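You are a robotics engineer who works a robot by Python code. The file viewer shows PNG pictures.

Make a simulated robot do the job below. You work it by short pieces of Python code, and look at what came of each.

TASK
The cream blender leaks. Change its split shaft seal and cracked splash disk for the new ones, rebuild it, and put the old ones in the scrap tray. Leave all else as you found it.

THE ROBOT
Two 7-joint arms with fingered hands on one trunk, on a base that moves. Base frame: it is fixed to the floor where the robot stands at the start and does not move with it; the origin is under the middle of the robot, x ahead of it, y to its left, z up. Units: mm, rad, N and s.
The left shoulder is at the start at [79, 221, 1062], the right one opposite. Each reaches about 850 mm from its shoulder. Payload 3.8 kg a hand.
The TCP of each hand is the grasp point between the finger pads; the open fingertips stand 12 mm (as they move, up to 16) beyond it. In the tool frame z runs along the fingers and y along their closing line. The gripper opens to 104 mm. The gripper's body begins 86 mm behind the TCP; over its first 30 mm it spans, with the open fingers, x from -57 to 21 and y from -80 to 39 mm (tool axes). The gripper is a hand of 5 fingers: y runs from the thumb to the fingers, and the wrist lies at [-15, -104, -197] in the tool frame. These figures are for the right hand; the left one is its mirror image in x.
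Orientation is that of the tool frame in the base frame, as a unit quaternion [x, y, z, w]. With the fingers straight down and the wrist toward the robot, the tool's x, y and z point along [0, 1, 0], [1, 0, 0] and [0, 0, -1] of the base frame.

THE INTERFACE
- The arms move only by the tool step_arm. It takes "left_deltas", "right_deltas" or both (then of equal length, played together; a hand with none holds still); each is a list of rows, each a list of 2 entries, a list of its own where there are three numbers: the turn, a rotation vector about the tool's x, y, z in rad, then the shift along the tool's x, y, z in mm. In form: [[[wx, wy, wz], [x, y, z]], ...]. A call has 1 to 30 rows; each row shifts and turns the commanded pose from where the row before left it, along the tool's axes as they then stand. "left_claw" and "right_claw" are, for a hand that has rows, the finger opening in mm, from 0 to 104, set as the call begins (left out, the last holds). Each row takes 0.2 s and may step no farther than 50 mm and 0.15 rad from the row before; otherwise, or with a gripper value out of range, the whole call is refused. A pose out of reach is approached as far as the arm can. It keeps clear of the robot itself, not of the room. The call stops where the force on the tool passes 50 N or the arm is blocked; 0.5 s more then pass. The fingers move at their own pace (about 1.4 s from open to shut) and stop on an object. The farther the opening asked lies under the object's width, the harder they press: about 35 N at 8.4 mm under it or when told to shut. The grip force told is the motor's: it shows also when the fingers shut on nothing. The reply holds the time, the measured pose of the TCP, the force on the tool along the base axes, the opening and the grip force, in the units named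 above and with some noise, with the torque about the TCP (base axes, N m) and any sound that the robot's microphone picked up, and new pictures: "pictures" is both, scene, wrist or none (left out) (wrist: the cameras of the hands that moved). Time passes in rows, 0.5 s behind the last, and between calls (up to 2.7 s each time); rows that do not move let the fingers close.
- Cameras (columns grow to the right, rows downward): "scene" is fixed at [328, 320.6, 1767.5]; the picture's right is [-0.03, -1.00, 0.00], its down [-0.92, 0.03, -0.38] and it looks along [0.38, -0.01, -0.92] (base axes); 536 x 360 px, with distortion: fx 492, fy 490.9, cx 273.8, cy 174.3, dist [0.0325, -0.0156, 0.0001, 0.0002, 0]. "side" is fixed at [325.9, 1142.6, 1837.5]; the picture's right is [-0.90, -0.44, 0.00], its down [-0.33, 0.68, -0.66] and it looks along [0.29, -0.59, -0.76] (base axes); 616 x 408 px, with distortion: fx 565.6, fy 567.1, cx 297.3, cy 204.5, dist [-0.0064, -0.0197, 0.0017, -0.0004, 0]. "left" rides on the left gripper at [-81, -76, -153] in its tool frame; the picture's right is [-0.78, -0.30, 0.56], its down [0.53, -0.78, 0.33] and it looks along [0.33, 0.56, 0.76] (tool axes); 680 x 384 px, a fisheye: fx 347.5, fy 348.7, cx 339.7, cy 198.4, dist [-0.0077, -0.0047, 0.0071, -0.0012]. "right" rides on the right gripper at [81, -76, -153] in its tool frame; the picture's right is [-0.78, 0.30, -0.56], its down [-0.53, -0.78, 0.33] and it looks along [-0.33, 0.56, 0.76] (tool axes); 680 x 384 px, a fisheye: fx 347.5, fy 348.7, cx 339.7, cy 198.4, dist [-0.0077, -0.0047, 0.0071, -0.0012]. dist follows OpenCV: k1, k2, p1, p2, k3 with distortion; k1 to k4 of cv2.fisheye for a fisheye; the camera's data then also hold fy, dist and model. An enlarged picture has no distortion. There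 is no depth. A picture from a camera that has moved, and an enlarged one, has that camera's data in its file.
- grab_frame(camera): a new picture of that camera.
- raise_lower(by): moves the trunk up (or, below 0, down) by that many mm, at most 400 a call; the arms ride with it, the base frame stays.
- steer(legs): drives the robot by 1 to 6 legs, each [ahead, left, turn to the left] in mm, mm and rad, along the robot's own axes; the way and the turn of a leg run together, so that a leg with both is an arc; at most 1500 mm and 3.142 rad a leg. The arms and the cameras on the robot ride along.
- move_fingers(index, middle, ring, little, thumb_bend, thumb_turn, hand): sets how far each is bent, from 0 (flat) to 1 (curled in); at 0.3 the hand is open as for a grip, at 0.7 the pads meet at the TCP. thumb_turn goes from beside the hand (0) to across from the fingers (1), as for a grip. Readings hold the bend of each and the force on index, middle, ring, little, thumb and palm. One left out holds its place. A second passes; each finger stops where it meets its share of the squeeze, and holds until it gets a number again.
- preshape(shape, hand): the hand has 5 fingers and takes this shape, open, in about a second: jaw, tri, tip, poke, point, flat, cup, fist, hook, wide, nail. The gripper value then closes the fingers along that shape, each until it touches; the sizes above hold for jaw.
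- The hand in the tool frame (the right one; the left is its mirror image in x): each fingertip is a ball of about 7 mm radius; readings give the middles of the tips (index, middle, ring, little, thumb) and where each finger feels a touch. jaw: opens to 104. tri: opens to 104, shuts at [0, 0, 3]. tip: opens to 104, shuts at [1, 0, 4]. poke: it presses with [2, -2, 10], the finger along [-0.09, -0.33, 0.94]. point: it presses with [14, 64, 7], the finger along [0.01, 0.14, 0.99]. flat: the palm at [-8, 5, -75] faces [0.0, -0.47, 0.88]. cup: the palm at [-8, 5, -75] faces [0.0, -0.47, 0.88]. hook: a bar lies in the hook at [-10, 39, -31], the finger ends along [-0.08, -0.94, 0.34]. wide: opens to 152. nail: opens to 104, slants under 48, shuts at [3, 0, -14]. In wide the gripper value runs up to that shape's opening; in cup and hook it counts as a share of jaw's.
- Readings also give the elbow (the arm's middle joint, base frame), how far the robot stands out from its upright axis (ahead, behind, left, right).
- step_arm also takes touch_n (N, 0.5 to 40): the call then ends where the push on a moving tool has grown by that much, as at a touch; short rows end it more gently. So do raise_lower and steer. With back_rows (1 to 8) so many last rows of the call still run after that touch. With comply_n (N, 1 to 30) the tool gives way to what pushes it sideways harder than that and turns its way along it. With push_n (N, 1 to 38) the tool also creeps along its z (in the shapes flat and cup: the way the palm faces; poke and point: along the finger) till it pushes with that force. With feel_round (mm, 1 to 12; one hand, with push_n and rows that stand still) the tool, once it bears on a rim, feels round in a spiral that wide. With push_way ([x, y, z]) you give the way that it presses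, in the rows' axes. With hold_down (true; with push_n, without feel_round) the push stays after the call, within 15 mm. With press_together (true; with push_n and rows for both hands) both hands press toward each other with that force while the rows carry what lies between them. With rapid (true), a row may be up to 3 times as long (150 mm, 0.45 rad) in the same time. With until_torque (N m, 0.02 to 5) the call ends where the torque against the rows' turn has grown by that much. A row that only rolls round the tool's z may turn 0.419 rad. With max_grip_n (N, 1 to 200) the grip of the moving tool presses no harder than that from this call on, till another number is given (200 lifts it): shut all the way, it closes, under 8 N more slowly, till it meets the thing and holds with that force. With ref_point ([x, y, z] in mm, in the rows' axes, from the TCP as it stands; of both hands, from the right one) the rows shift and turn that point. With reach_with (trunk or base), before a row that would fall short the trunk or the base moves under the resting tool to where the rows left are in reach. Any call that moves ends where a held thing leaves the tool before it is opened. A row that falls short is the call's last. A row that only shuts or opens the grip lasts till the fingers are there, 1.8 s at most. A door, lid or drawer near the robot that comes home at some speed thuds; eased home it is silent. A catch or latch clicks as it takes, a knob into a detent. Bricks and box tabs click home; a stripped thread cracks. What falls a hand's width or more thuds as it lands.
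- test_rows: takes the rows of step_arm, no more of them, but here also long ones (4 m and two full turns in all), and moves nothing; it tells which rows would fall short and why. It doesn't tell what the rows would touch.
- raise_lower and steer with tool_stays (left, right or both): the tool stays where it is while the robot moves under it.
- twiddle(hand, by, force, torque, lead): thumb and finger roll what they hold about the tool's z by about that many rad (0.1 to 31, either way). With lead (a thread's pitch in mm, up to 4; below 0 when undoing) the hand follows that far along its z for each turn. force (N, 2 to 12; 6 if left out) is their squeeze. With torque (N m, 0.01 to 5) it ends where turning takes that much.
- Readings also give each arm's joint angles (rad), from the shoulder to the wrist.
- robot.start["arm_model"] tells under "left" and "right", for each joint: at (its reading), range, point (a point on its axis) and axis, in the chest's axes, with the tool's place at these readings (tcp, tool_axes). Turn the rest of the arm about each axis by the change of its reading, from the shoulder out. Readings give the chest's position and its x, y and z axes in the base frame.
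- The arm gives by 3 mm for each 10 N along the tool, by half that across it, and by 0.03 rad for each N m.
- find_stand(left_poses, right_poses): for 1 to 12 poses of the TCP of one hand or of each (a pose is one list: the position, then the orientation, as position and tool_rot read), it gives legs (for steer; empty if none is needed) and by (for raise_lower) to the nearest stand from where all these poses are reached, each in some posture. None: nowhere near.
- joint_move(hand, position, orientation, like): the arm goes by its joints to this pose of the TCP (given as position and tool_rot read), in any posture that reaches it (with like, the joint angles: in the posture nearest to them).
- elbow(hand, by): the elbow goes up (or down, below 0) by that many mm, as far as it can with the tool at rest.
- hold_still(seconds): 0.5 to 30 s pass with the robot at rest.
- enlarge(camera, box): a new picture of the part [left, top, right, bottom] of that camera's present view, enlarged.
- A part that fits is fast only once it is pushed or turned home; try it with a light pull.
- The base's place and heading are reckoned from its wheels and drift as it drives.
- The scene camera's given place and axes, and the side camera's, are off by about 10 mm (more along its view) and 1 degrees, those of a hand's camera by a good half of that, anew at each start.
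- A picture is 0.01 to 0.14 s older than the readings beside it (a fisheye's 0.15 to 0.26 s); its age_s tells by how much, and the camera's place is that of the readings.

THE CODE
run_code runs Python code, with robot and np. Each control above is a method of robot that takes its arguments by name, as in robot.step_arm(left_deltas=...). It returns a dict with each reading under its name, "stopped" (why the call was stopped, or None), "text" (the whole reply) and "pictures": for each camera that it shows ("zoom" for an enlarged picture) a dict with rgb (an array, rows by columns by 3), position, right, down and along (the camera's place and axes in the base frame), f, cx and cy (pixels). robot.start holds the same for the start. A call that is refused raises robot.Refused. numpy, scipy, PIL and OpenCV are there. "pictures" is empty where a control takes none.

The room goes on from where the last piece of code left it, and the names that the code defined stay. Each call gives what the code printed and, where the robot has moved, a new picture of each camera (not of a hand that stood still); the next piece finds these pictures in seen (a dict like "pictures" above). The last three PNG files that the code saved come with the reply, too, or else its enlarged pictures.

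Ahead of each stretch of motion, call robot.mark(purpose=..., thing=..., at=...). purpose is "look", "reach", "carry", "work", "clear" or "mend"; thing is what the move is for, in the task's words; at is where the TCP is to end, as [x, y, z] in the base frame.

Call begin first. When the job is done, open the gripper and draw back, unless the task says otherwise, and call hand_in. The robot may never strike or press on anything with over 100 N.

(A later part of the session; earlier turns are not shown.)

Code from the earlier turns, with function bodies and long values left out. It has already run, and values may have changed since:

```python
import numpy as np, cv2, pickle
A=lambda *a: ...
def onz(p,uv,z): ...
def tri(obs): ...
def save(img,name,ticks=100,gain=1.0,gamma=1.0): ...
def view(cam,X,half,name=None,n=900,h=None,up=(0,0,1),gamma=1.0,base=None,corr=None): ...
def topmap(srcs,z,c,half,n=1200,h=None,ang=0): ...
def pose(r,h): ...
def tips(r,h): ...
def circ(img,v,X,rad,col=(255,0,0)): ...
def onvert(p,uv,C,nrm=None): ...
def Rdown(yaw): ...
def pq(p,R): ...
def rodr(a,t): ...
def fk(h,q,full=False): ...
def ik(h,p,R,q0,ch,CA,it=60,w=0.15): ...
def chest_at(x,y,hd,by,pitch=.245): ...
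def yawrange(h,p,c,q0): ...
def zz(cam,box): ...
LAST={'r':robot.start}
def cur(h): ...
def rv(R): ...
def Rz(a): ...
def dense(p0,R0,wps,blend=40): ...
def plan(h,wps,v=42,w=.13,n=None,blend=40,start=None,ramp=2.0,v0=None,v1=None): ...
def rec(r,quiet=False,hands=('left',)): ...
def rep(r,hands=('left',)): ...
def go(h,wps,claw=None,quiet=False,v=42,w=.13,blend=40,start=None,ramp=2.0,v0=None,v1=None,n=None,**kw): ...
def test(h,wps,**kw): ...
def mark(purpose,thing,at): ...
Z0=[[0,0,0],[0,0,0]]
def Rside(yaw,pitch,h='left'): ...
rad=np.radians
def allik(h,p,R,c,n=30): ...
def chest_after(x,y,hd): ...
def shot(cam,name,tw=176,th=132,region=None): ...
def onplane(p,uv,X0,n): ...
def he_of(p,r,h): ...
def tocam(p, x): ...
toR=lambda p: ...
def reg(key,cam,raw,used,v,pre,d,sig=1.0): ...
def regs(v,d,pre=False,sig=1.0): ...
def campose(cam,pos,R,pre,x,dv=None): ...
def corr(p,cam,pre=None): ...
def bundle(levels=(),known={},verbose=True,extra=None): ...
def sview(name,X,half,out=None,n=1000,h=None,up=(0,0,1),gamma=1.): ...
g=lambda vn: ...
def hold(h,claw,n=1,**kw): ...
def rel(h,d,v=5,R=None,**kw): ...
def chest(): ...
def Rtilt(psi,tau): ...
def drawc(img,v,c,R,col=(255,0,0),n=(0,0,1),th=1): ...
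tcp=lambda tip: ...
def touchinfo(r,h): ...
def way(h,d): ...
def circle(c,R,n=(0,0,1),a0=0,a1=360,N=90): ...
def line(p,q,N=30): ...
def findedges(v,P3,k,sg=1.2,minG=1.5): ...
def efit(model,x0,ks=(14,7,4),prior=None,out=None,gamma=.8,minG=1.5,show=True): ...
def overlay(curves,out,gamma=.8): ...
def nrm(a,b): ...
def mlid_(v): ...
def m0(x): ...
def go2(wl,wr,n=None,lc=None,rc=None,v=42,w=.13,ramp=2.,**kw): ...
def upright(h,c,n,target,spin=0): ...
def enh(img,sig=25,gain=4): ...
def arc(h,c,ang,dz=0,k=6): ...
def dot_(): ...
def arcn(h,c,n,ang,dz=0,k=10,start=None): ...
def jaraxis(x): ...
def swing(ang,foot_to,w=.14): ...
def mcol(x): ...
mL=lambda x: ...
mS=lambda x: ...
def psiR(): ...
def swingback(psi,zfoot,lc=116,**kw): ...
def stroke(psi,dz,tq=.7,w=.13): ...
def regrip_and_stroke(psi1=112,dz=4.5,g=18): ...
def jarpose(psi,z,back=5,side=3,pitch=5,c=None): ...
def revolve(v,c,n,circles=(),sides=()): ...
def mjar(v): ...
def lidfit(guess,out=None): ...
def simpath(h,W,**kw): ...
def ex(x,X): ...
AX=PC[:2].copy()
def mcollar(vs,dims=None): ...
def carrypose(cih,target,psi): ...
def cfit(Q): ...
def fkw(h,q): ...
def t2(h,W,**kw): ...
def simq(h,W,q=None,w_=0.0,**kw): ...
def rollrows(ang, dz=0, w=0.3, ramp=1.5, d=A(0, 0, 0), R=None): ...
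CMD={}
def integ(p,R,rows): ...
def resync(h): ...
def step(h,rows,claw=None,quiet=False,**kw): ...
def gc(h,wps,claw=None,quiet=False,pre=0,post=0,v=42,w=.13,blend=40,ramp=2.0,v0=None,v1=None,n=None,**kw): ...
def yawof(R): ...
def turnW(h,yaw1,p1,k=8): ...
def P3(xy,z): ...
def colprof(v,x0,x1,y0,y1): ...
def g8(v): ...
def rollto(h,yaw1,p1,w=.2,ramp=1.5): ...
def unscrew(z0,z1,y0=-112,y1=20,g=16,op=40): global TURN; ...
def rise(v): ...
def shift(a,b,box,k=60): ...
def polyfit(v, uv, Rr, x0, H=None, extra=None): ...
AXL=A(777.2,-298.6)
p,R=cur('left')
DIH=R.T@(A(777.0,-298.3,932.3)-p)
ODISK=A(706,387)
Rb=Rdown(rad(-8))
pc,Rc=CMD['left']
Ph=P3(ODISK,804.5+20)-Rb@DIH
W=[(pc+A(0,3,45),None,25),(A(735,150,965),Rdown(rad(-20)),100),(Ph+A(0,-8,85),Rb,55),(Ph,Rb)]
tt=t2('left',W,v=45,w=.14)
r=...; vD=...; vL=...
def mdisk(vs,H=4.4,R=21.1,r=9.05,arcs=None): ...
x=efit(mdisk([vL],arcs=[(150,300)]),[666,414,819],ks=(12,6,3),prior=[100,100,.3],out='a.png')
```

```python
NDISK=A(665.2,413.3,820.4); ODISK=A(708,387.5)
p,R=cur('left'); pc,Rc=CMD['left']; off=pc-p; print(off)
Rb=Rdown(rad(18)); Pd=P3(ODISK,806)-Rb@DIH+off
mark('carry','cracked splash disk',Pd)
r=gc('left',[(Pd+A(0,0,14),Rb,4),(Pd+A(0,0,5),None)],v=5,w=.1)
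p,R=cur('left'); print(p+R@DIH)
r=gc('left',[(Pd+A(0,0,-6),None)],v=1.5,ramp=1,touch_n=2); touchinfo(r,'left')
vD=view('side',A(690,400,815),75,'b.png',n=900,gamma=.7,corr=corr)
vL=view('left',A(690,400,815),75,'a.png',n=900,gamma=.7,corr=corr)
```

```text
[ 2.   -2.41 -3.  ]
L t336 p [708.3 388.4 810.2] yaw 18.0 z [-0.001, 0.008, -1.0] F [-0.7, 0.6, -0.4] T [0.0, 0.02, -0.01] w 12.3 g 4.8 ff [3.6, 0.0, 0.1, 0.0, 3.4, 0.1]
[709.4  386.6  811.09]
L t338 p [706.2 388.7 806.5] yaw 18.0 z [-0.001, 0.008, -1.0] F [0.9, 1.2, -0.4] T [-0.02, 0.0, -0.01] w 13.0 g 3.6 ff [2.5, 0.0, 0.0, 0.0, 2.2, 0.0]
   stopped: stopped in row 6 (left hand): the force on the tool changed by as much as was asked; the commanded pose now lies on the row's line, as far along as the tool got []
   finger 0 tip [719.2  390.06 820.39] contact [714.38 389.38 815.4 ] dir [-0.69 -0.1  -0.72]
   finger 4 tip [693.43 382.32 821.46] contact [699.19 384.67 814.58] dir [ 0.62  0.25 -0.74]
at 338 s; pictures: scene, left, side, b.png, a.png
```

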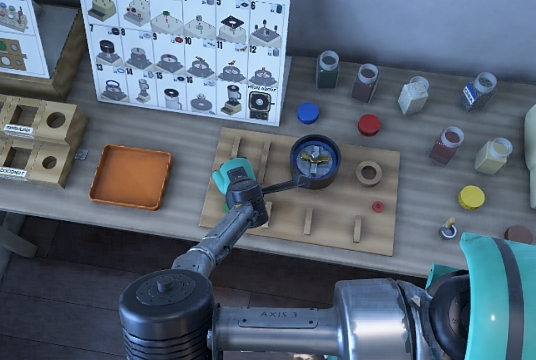

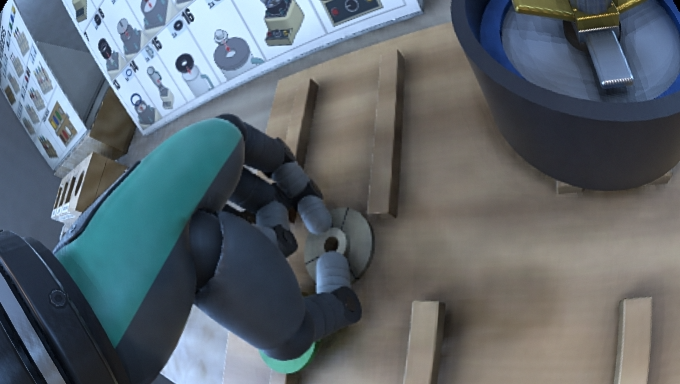

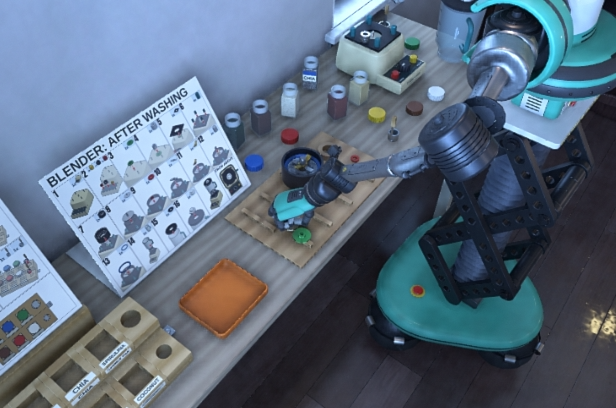

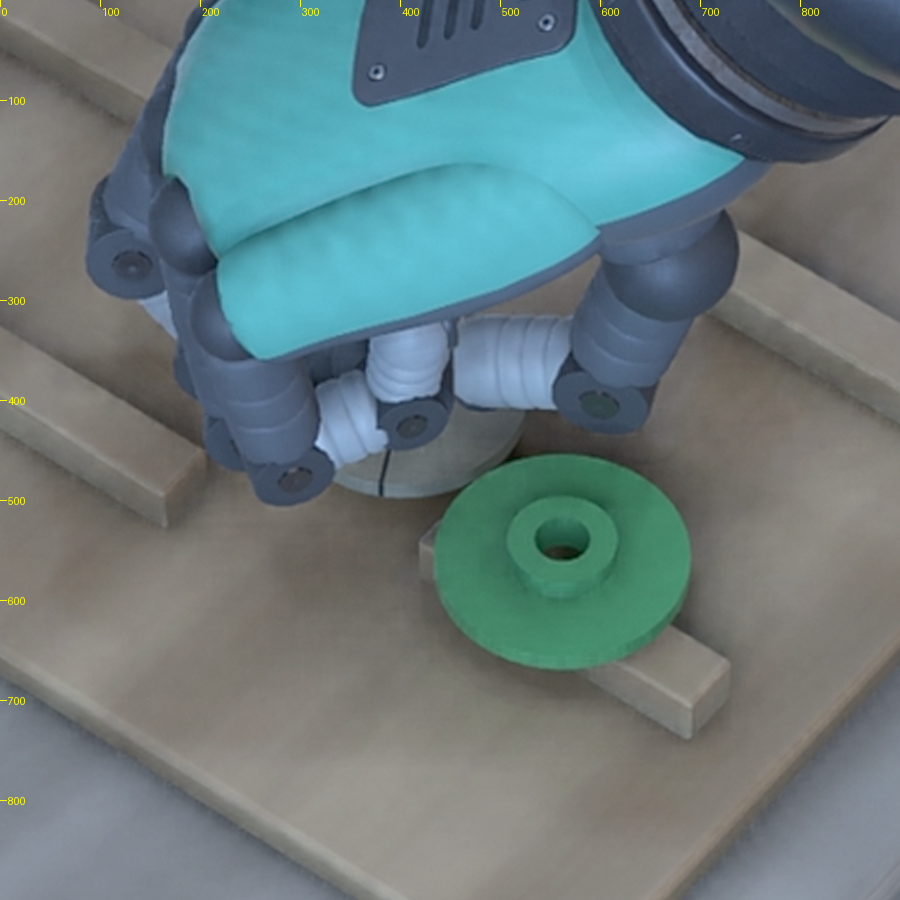

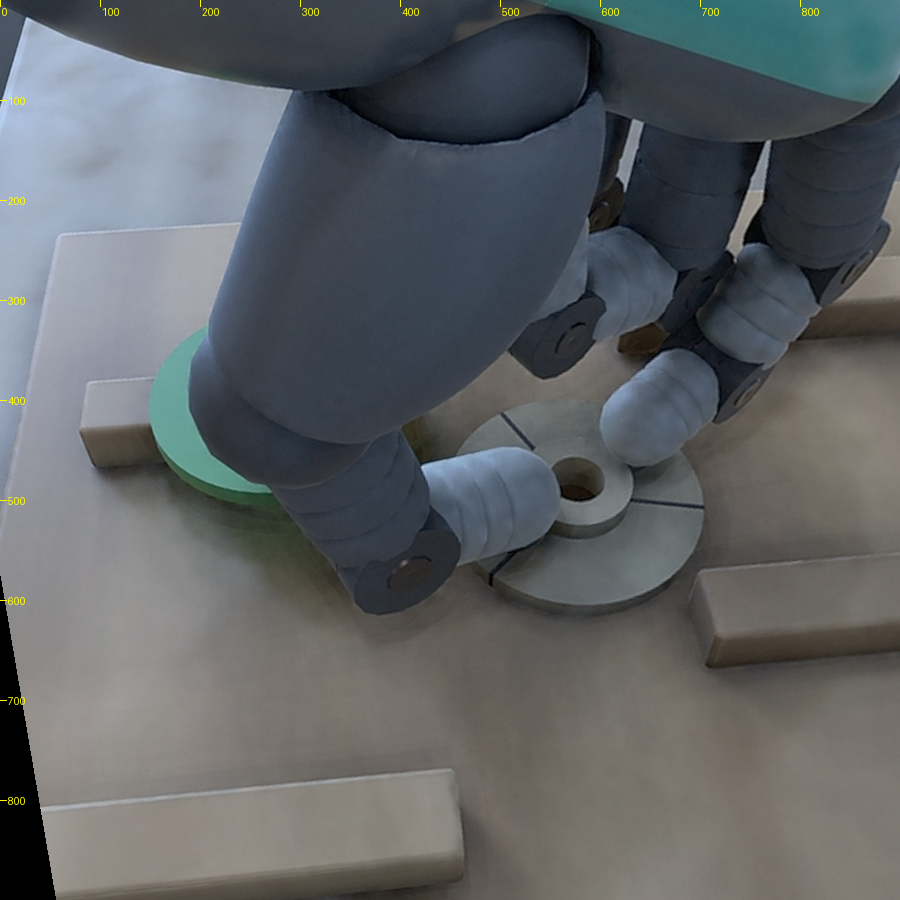

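```python
pc,Rc=CMD['left']; ODISK=(cur('left')[0]+cur('left')[1]@DIH); print('old disk',ODISK)
mark('clear','cracked splash disk',pc+A(0,0,25))
r=step('left',[Z0,[[0,0,0],[0,0,-1]]],claw=25)
Rn=Rdown(rad(-11)); Pn=P3(NDISK,825)+2.1*Rn[:,0]
mark('reach','new splash disk',Pn-A(0,0,8))
r=gc('left',[(pc+A(0,0,30),None,14),(Pn+A(0,0,14),Rn,10),(Pn,Rn)],v=11,w=.11,v0=(5,5),v1=(4,4),post=1); print(r['left_fingertips'])
def pinch(r=None):
    r=r or LAST['r']; T=tips(r,'left'); return (T[0]+T[4])/2
vL=view('left',NDISK,40,n=1000,gamma=.7,corr=corr)
x=efit(mdisk([vL],arcs=[(-150,-30)]),NDISK,ks=(14,7,3),prior=[100,100,1],out='a.png'); print('pinch',pinch())
vD=view('side',NDISK,45,'b.png',n=800,gamma=.7,corr=corr)
```

```text
old disk [707.3  386.9  807.39]
L t339 p [706.8 387.5 807.8] yaw 18.0 z [-0.001, 0.008, -1.0] F [-0.3, 0.7, -1.0] T [0.02, -0.01, 0.01] w 25.3 g 0.0 ff [0.0, 0.0, 0.0, 0.0, 0.1, 0.0]
L t342 p [666.2 414.  825.5] yaw -10.9 z [0.002, -0.006, -1.0] F [-0.1, 0.0, -0.2] T [0.02, 0.0, 0.0] w 25.3 g 0.1 ff [0.0, 0.1, 0.0, 0.0, 0.1, 0.0]
[[-2.3, 20.3, -14.2], [8.5, -3.7, -47.3], [25.0, -8.4, -56.3], [36.7, -8.0, -62.2], [-2.5, -20.5, -14.8]]
fit [664.58 414.29 820.01] n 63 med 0.39 inl 0.89
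pinch [665.62 411.75 840.01]
at 342 s; pictures: scene, left, side, a.png, b.png
```

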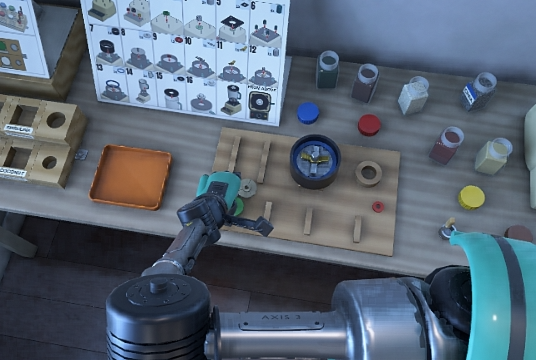

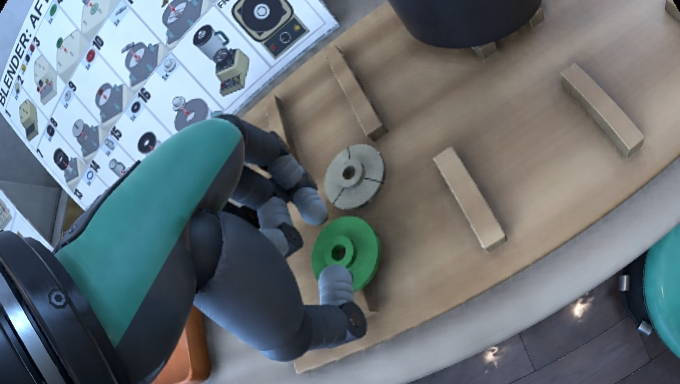

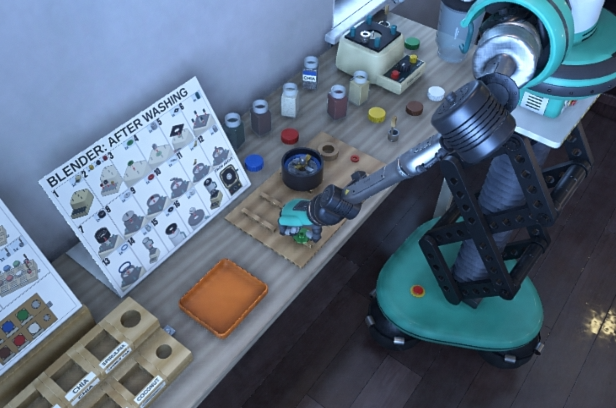

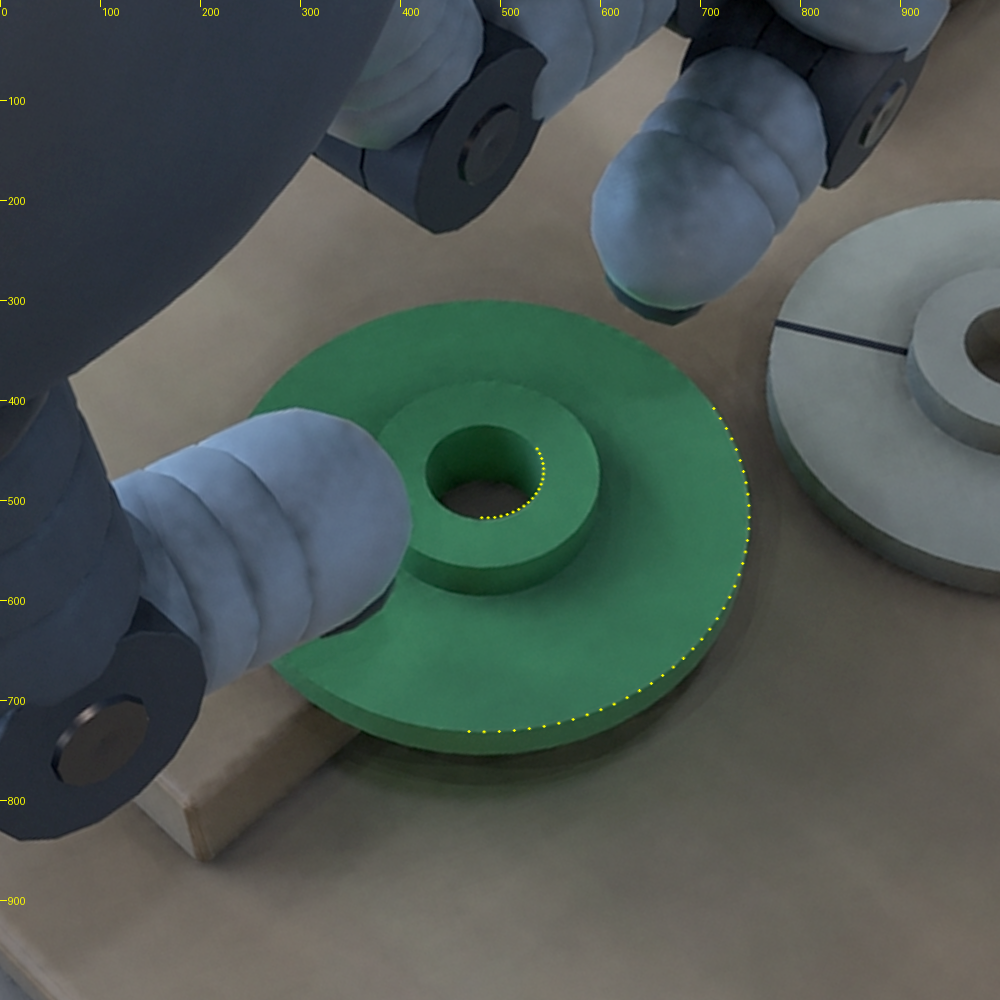

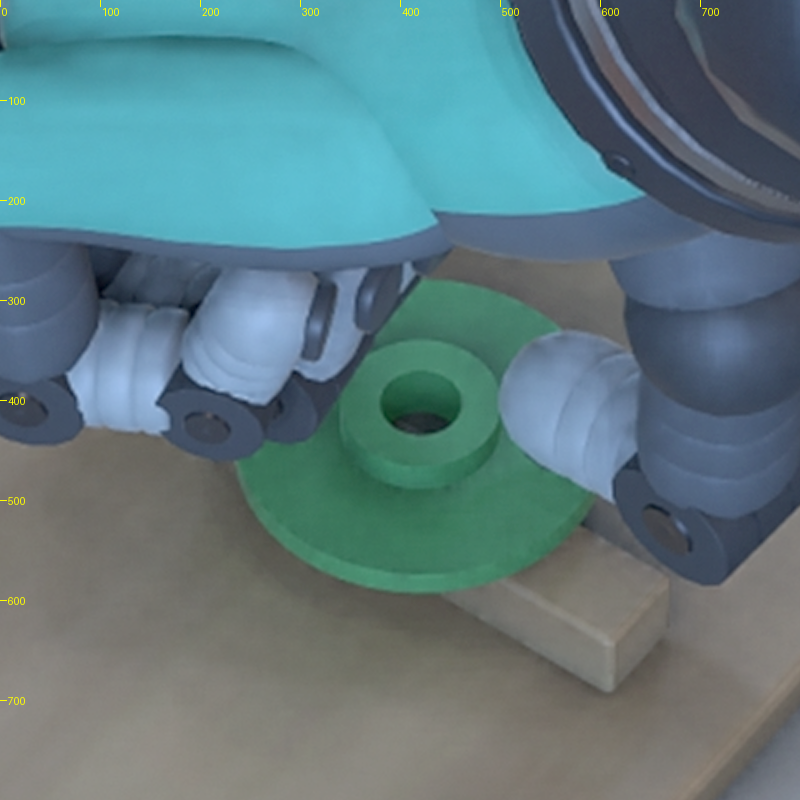

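```python
pc,Rc=CMD['left']
r=gc('left',[(pc+A(-1.6,3.0,-4),None,1.5),(pc+A(-1.6,3.0,-14),None)],v=1.8,ramp=1,touch_n=2); touchinfo(r,'left'); print(pinch())
vL=view('left',NDISK,36,n=900,gamma=.7,corr=corr)
x=efit(mdisk([vL],arcs=[(-150,-30)]),NDISK,ks=(14,7,3),prior=[100,100,1],out='a.png')
```

```text
L t344 p [665.4 417.6 815.6] yaw -10.9 z [0.002, -0.006, -1.0] F [0.3, 0.3, 2.5] T [0.01, -0.02, 0.01] w 24.5 g 0.0 ff [1.8, 0.0, 0.0, 0.0, 0.0, 0.0]
   stopped: stopped in row 10 (left hand): the force on the tool changed by as much as was asked; the commanded pose now lies on the row's line, as far along as the tool got []
   finger 0 tip [683.59 411.84 829.88] contact [679.22 409.08 822.98] dir [-0.51 -0.32 -0.8 ]
[664.18 415.47 830.11]
fit [664.53 414.26 819.95] n 63 med 0.34 inl 1.00
at 344 s; pictures: scene, left, side, a.png
```

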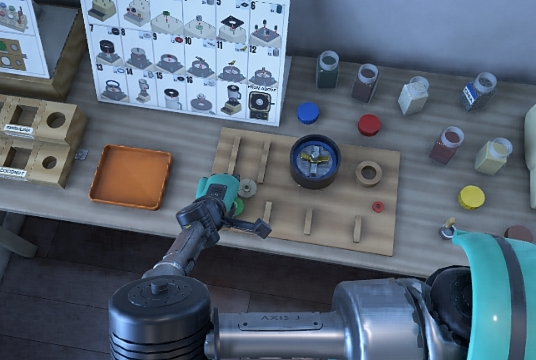

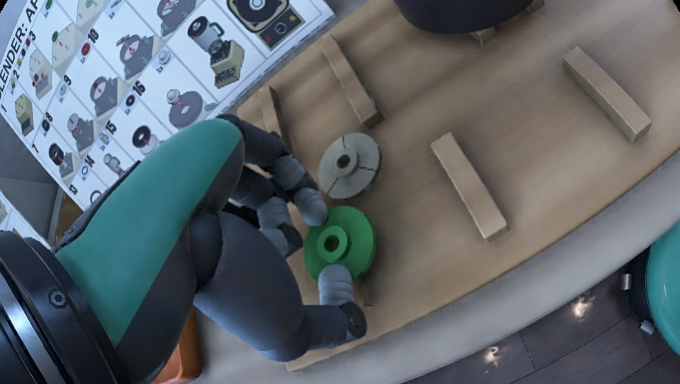

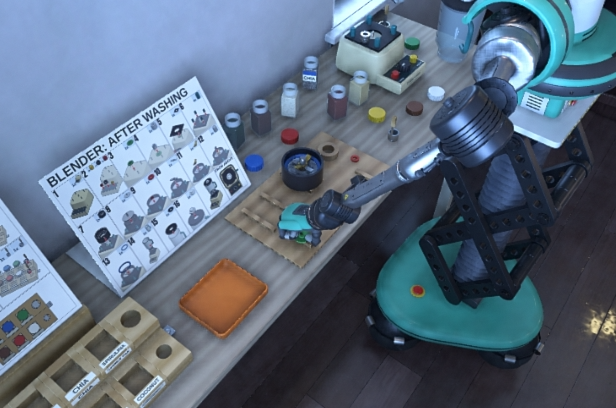

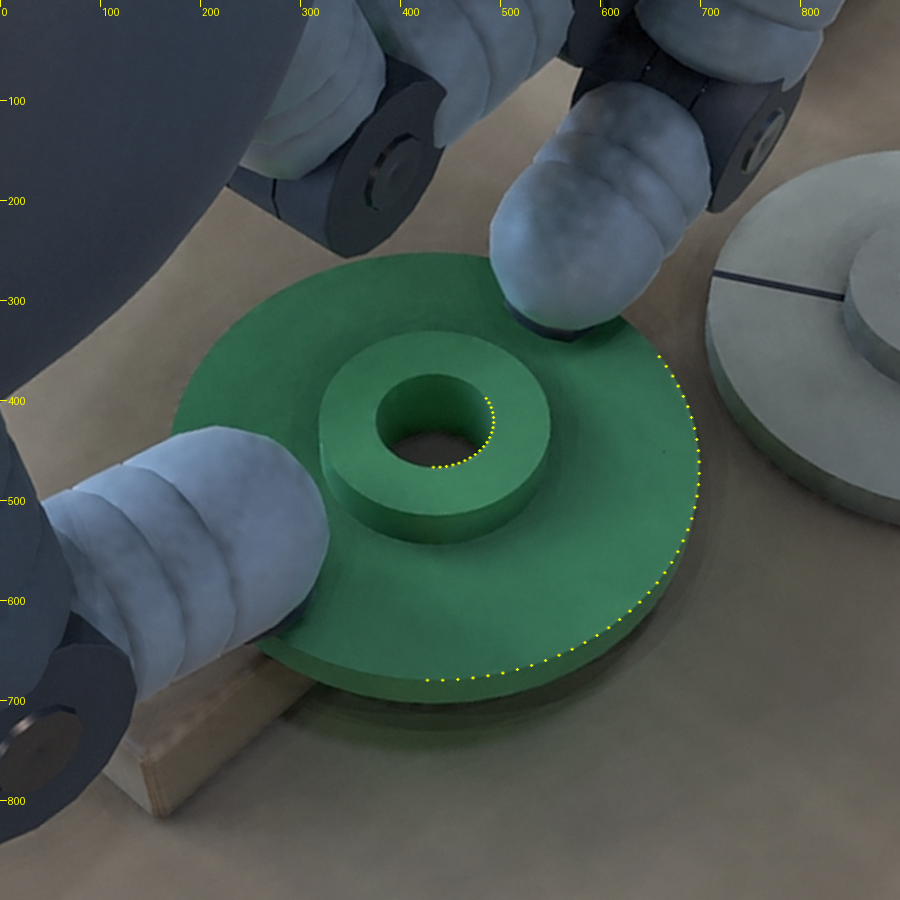

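```python
r=step('left',[Z0]*3,claw=0,push_n=3,max_grip_n=5); touchinfo(r,'left')
if r['left_gripper_width']>9:
    mark('carry','new splash disk',P3(AXL,903))
    r=step('left',[[[0,0,0],[0,0,-d]] for d in (2,4,7,8,8,4)]); touchinfo(r,'left'); print(r['left_fingertips'])
p,R=cur('left')
vL=view('left',p+A(0,-2,5),32,'a.png',n=900,gamma=.7,corr=corr)
vD=view('side',p+A(0,-2,5),45,'b.png',n=800,gamma=.7,corr=corr)
```

```text
L t346 p [664.9 417.1 816.1] yaw -10.9 z [0.002, -0.009, -1.0] F [-0.1, -0.5, 3.1] T [-0.04, -0.02, -0.01] w 11.3 g 4.8 ff [6.6, 0.1, 0.1, 0.0, 6.3, 0.1]
   finger 0 tip [675.35 412.35 828.56] contact [670.95 410.61 824.37] dir [-0.7  -0.28 -0.66]
   finger 4 tip [647.99 417.31 829.86] contact [652.62 414.85 825.  ] dir [ 0.65 -0.34 -0.68]
L t348 p [665.1 416.9 846.8] yaw -10.8 z [0.001, -0.007, -1.0] F [0.2, 0.1, 0.3] T [0.02, 0.0, -0.01] w 10.5 g 5.4 ff [4.9, 0.0, 0.0, 0.0, 5.0, 0.0]
   finger 0 tip [675.57 412.14 859.24] contact [669.77 409.96 854.85] dir [-0.76 -0.29 -0.58]
   finger 4 tip [648.2  417.06 860.59] contact [652.47 413.77 855.41] dir [ 0.57 -0.44 -0.69]
[[-2.8, 11.2, -12.4], [9.0, -3.1, -56.9], [25.6, -6.0, -63.9], [36.6, -5.8, -69.0], [-3.1, -16.6, -13.8]]
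at 348 s; pictures: scene, left, side, a.png, b.png
```

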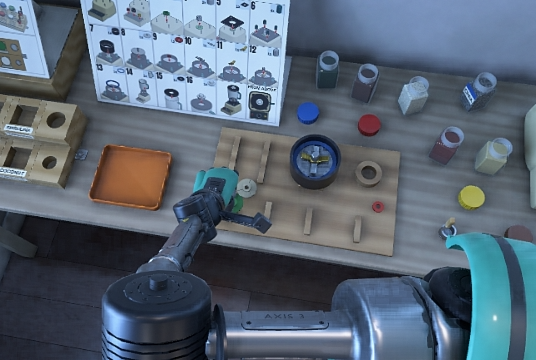

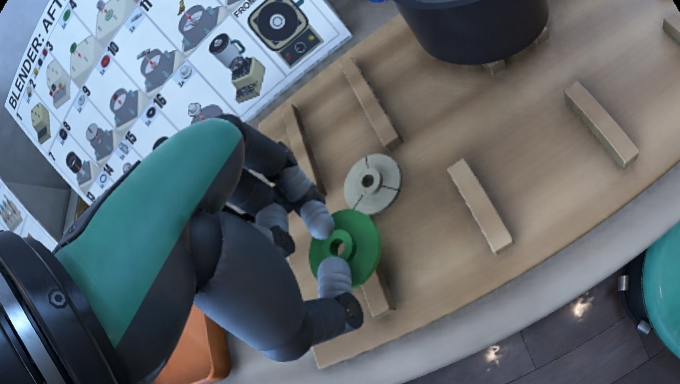

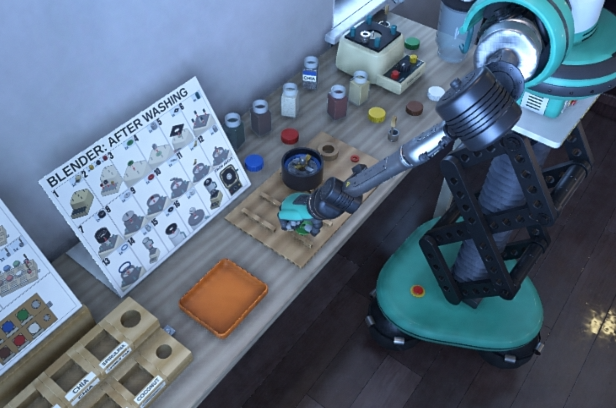

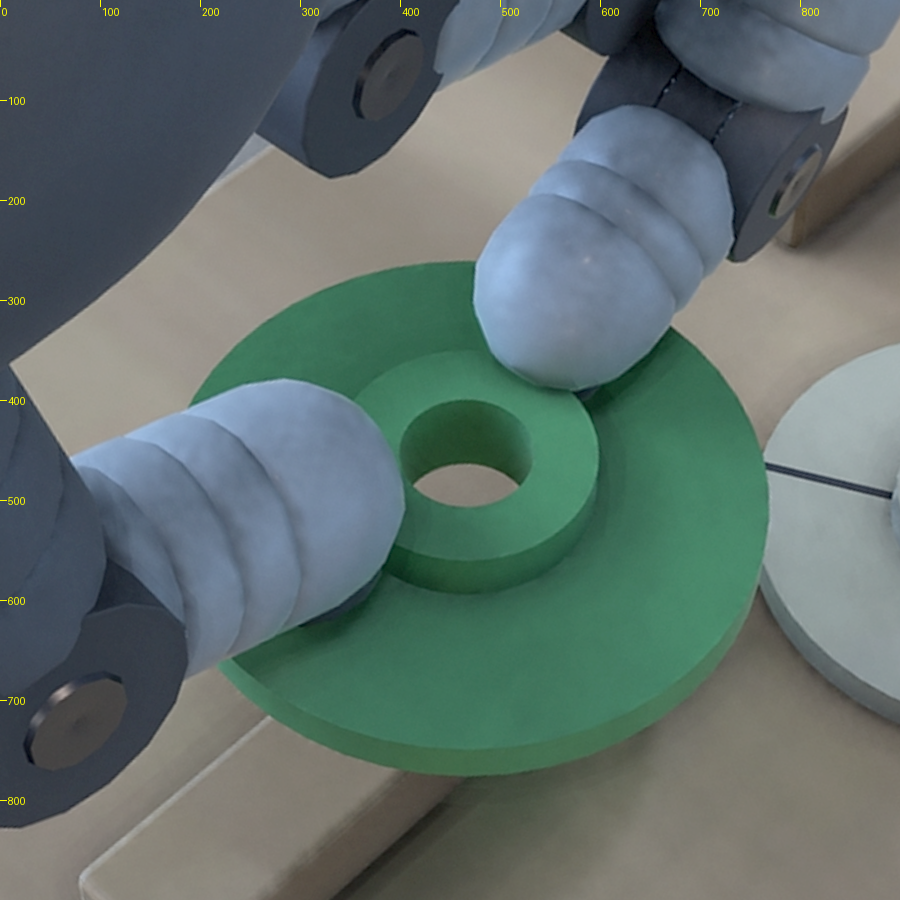

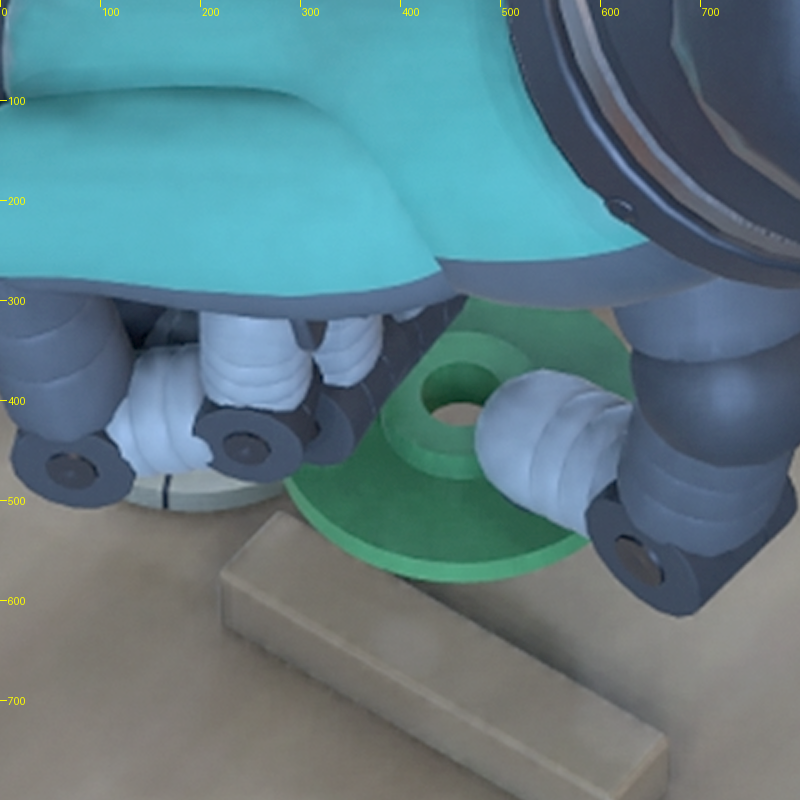

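```python
def mdisk2(vs,arcs,H=4.4,R=21.1):
    def m(x):
        out=[]; n=nrm(x[3],x[4])
        for v,aa in zip(vs,arcs):
            for a0,a1 in aa: out.append((v,circle(x[:3],R,n,a0=a0,a1=a1,N=int(abs(a1-a0)/4)+3)))
            out.append((v,circle(x[:3]+n*H,4.6,n,a0=aa[0][0],a1=aa[0][1],N=20)))
        return out
    return m
p,R=cur('left')
x=efit(mdisk2([vL],[[(-175,-30),(40,100)]]),np.r_[p+R@A(-5,-1.5,-3.5),0,0],ks=(20,10,4),prior=[100,100,2,.1,.1],out='a.png')
DIH=R.T@(x[:3]-p)+A(0,0,3.5); print('bottom centre in tool',DIH,'tilt',np.degrees(x[3:5]))
pc,Rc=CMD['left']; Rd=Rdown(rad(-39)); Ph=P3(AXL,931)-Rd@DIH
W=[(pc+A(6,-12,85),None,50),(A(735,130,975),Rdown(rad(-22)),100),(Ph+A(0,0,52),Rd,30),(Ph,Rd)]
tt=t2('left',W,v=45,w=.14); print(tt); print(simq('left',W,v=20,w=.06)[::8].round(2))
```

```text
fit [660.84 410.93 853.49  -0.04  -0.04] n 69 med 0.33 inl 0.81
bottom centre in tool [-6.71 -3.05 -3.15] tilt [-2.14 -2.05]
(21, 'every row is in reach')
[[ 0.92  1.96 -1.85  1.84  0.41  0.08  1.11  0.  ]
 [ 0.47  2.18 -1.3   2.17  0.43 -0.01  1.3   0.  ]
 [ 0.17  2.05 -0.73  2.37  0.64 -0.39  1.27  0.  ]
 [ 0.25  1.06 -0.43  2.32  0.68 -1.27  0.68  0.  ]
 [ 0.64  0.53 -0.78  2.03  0.47 -1.47  0.62  0.  ]
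 [ 0.88  0.09 -0.94  1.52  0.4  -1.38  0.56  0.  ]]
at 348 s; pictures: scene, side, a.png
```

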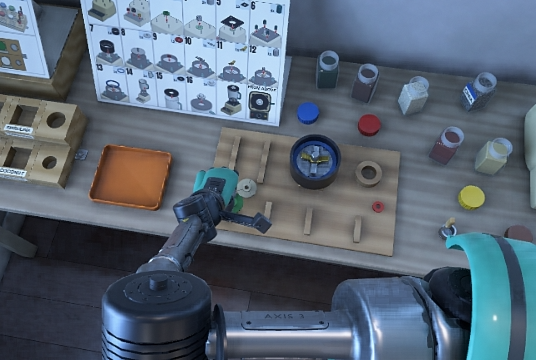

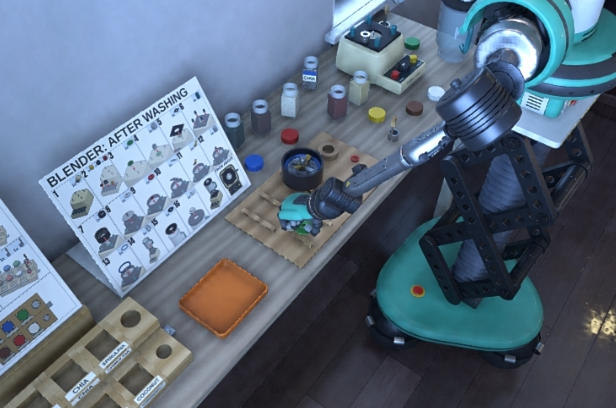

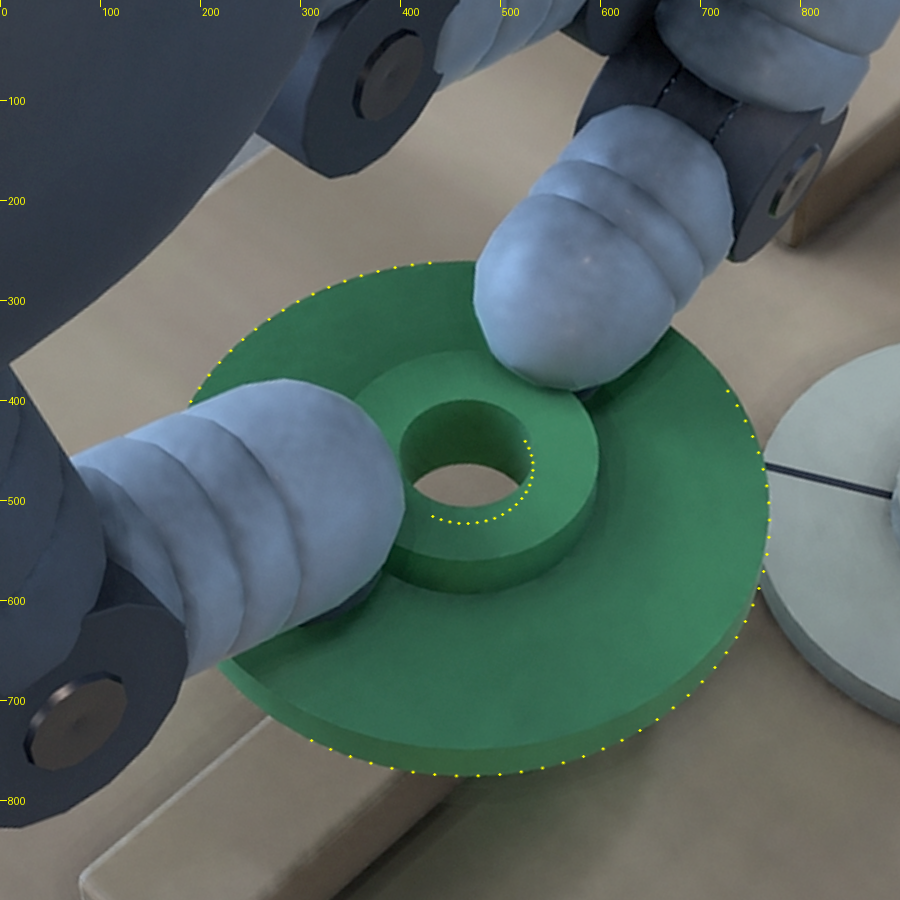

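```python
DIH=A(-5.3,-1.8,-1.5); Ph=P3(AXL,930)-Rd@DIH
W=[(pc+A(6,-12,85),None,50),(A(735,130,975),Rdown(rad(-22)),100),(Ph+A(0,0,52),Rd,30),(Ph,Rd)]
r=gc('left',W,v=44,w=.14,ramp=3,v1=(10,15)); print(r['left_joint angles'],r['left_fingertips']); touchinfo(r,'left')
vR=view('right',P3(AXL,922),36,'a.png',n=1000,gamma=.6,corr=corr)
vL=view('left',P3(AXL,925),36,'b.png',n=1000,gamma=.6,corr=corr)
```

```text
L t351 p [733.2 136.7 969.9] yaw -21.6 z [-0.007, 0.003, -1.0] F [-0.6, -0.3, -0.2] T [0.04, -0.04, -0.02] w 0.0 g 0.1 ff [0.0, 0.0, 0.0, 0.1, 0.1, 0.0]
   stopped: stopped in row 11 (left hand): the held thing left the tool; the commanded pose is now the measured one ['heard: thud']
[0.654, 1.686, -0.998, 2.367, 0.838, -0.766, 0.908] [[-4.0, 5.1, -14.2], [7.5, -4.6, -46.9], [24.5, -6.8, -55.2], [37.6, -8.0, -61.4], [-1.6, -9.1, -15.2]]
Traceback (most recent call last):
  File "code131", line 5, in <module>
    vL=view('left',P3(AXL,925),36,'b.png',n=1000,gamma=.6,corr=corr)
  File "code7", line 12, in view
    z=robot.enlarge(camera=cam,box=box)['pictures']['zoom']
      ~~~~~~~~~~~~~^^^^^^^^^^^^^^^^^^^^
Refused: -73 is not a number from 0 to 384
at 352 s; pictures: scene, left, side, a.png
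```

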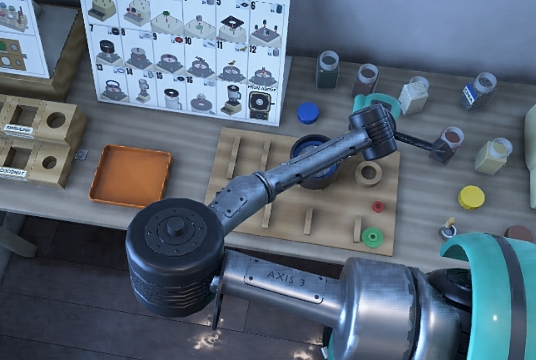

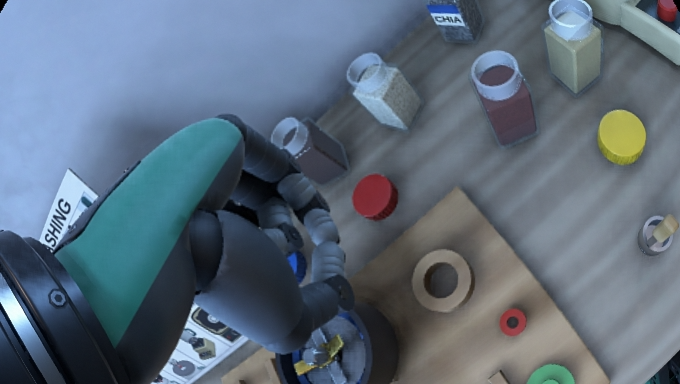

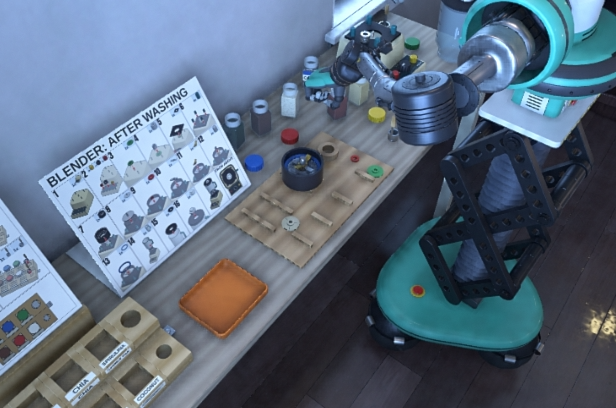

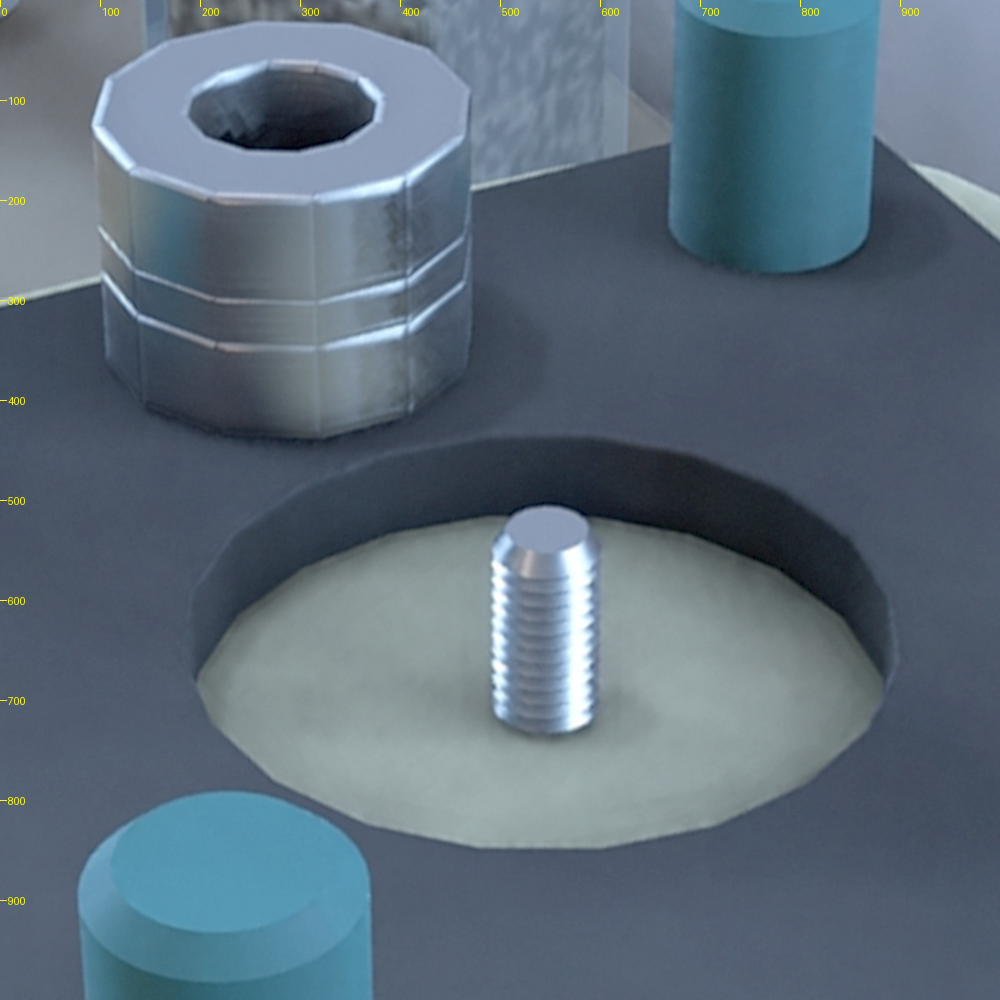

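```python
v1=view('scene',A(640,150,810),85,'a.png',n=1000,up=(1,0,0),gamma=.8,corr=corr)
v2=view('side',A(620,135,810),60,'b.png',n=900,gamma=.8,corr=corr)
v5=view('left',A(690,170,830),130,'c.png',n=1100,gamma=.7,corr=corr)
```

```text
at 352 s; pictures: a.png, b.png, c.png
```

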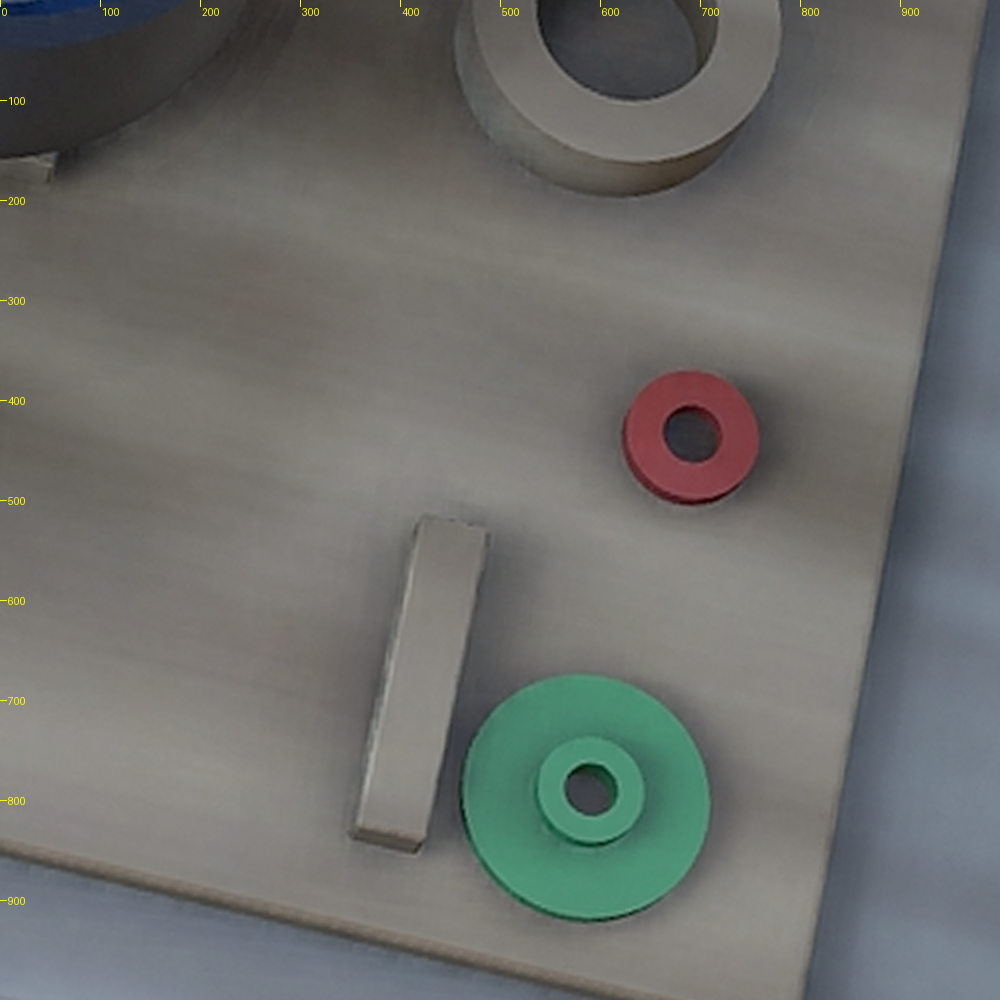

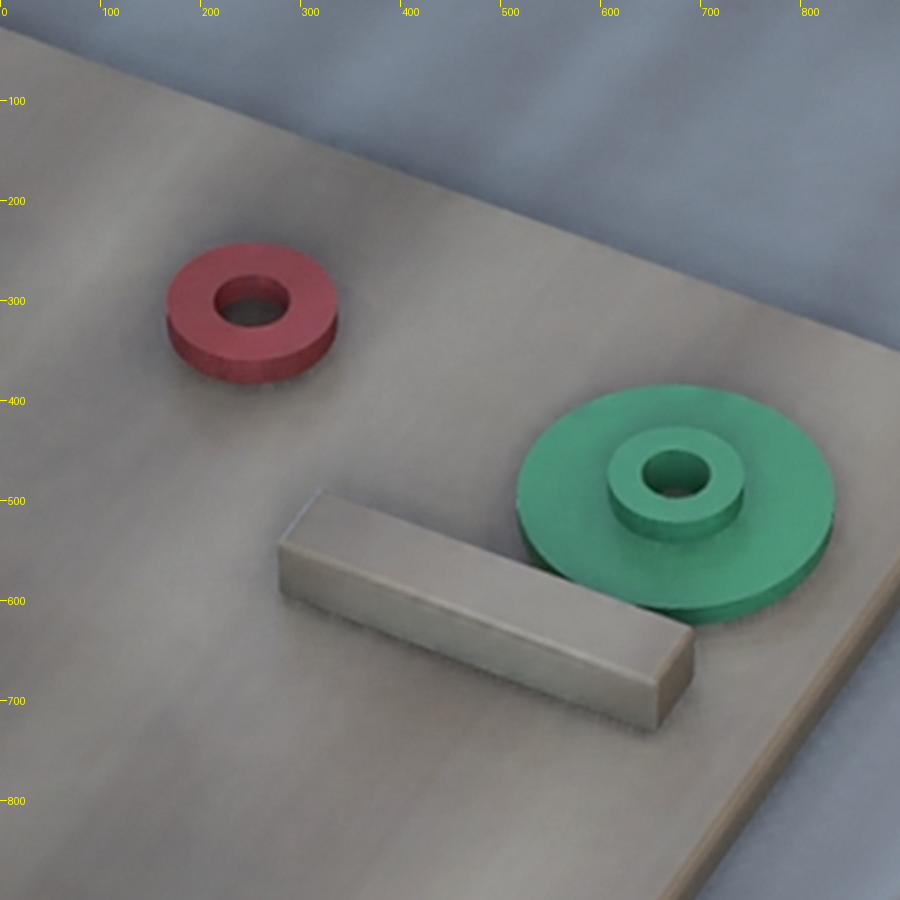

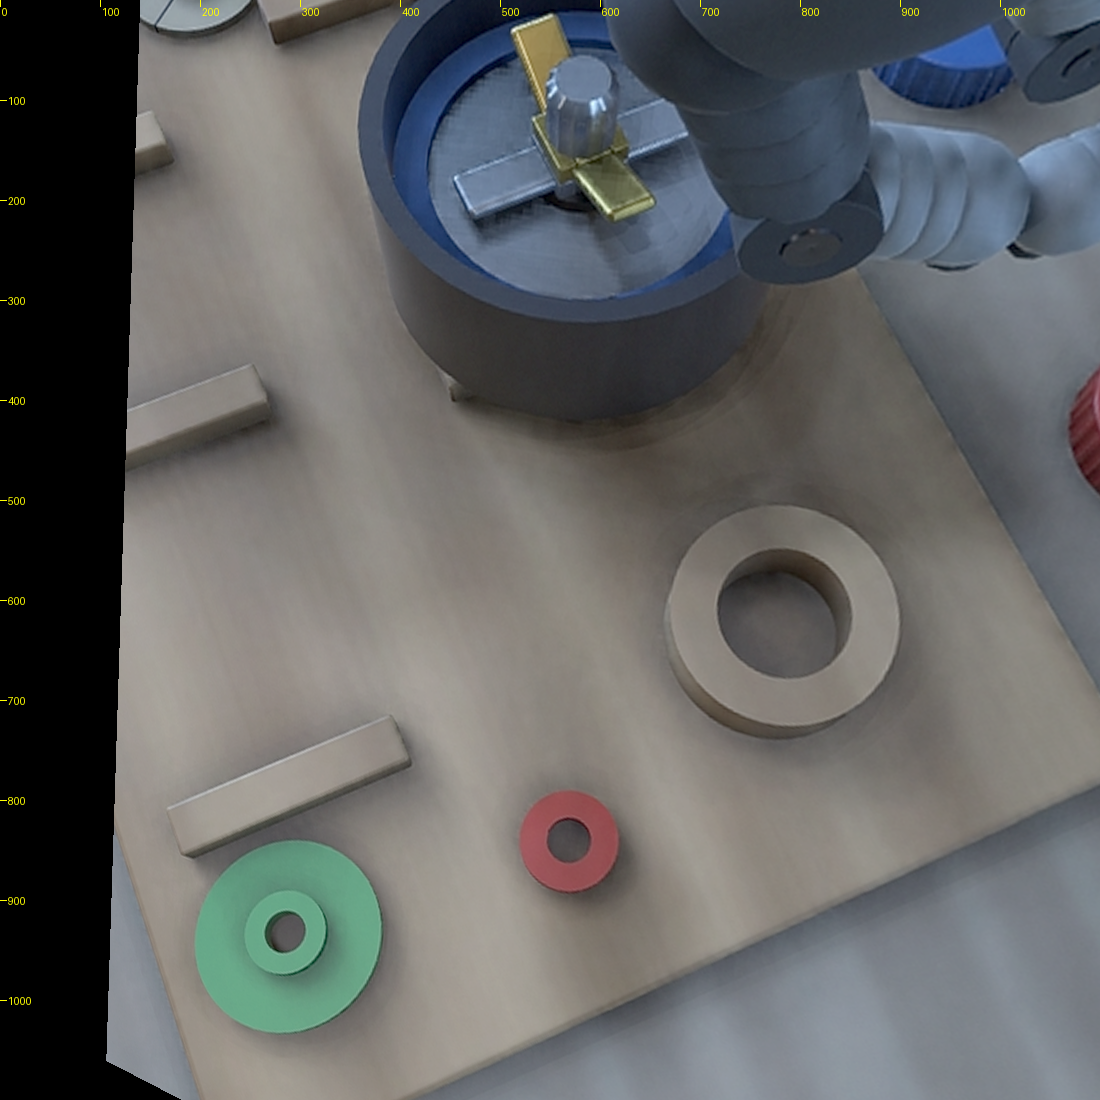

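```python
print(onz(v5,(285.5,932),814.8),onz(v1,(590.5,790),812.4),onz(v2,(676,474),812.4),tri([(v5,(285.5,932)),(v1,(590.5,790)),(v2,(676,474))]))
print('seal',onz(v5,(569,840),813),onz(v1,(692,434),811),onz(v2,(252,300),811))
print('rail',onz(v5,A([(167,808),(392,715),(405,750),(182,848)]),817.5))
NDISK=onz(v5,(285.5,932),814.8)-A(0,0,4.4)
resync('left'); pc,Rc=CMD['left']; Rn=Rdown(rad(4)); Pn=P3(NDISK,820)+1.2*Rn[:,0]
W=[(Pn+A(8,0,70),Rn,50),(Pn,Rn)]; print(t2('left',W,v=35)); print(simq('left',W,v=20,w=.06)[::4].round(2)); dot_()
```

```text
[591.96 133.02 814.8 ] [589.06 134.94 812.4 ] [589.16 133.2  812.4 ] (array([590.04, 133.69, 811.48]), array([1.44, 1.23, 1.28]))
seal [656.49 113.46 813.  ] [653.38 116.63 811.  ] [653.54 115.95 811.  ]
rail [[583.92 171.8  817.5 ]
 [638.31 160.64 817.5 ]
 [636.37 151.9  817.5 ]
 [582.32 161.92 817.5 ]]
(9, 'left hand would fall short: row 3, 4, 5, 6 (row 3: joint 4 at its end (1 is at the shoulder); short by 6.0 mm and 0.017 rad; another posture of the arm reaches the last p')
[[ 0.66  1.69 -0.99  2.36  0.85 -0.76  0.9   0.  ]
 [ 0.6   1.72 -1.12  2.51  0.49 -0.87  1.33  0.  ]
 [ 0.49  1.65 -1.3   2.51  0.1  -1.13  1.74 85.74]
 [ 0.37  1.47 -1.42  2.49 -0.16 -1.21  1.89  0.  ]]
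at 352 s; pictures: scene, side, z.png
```

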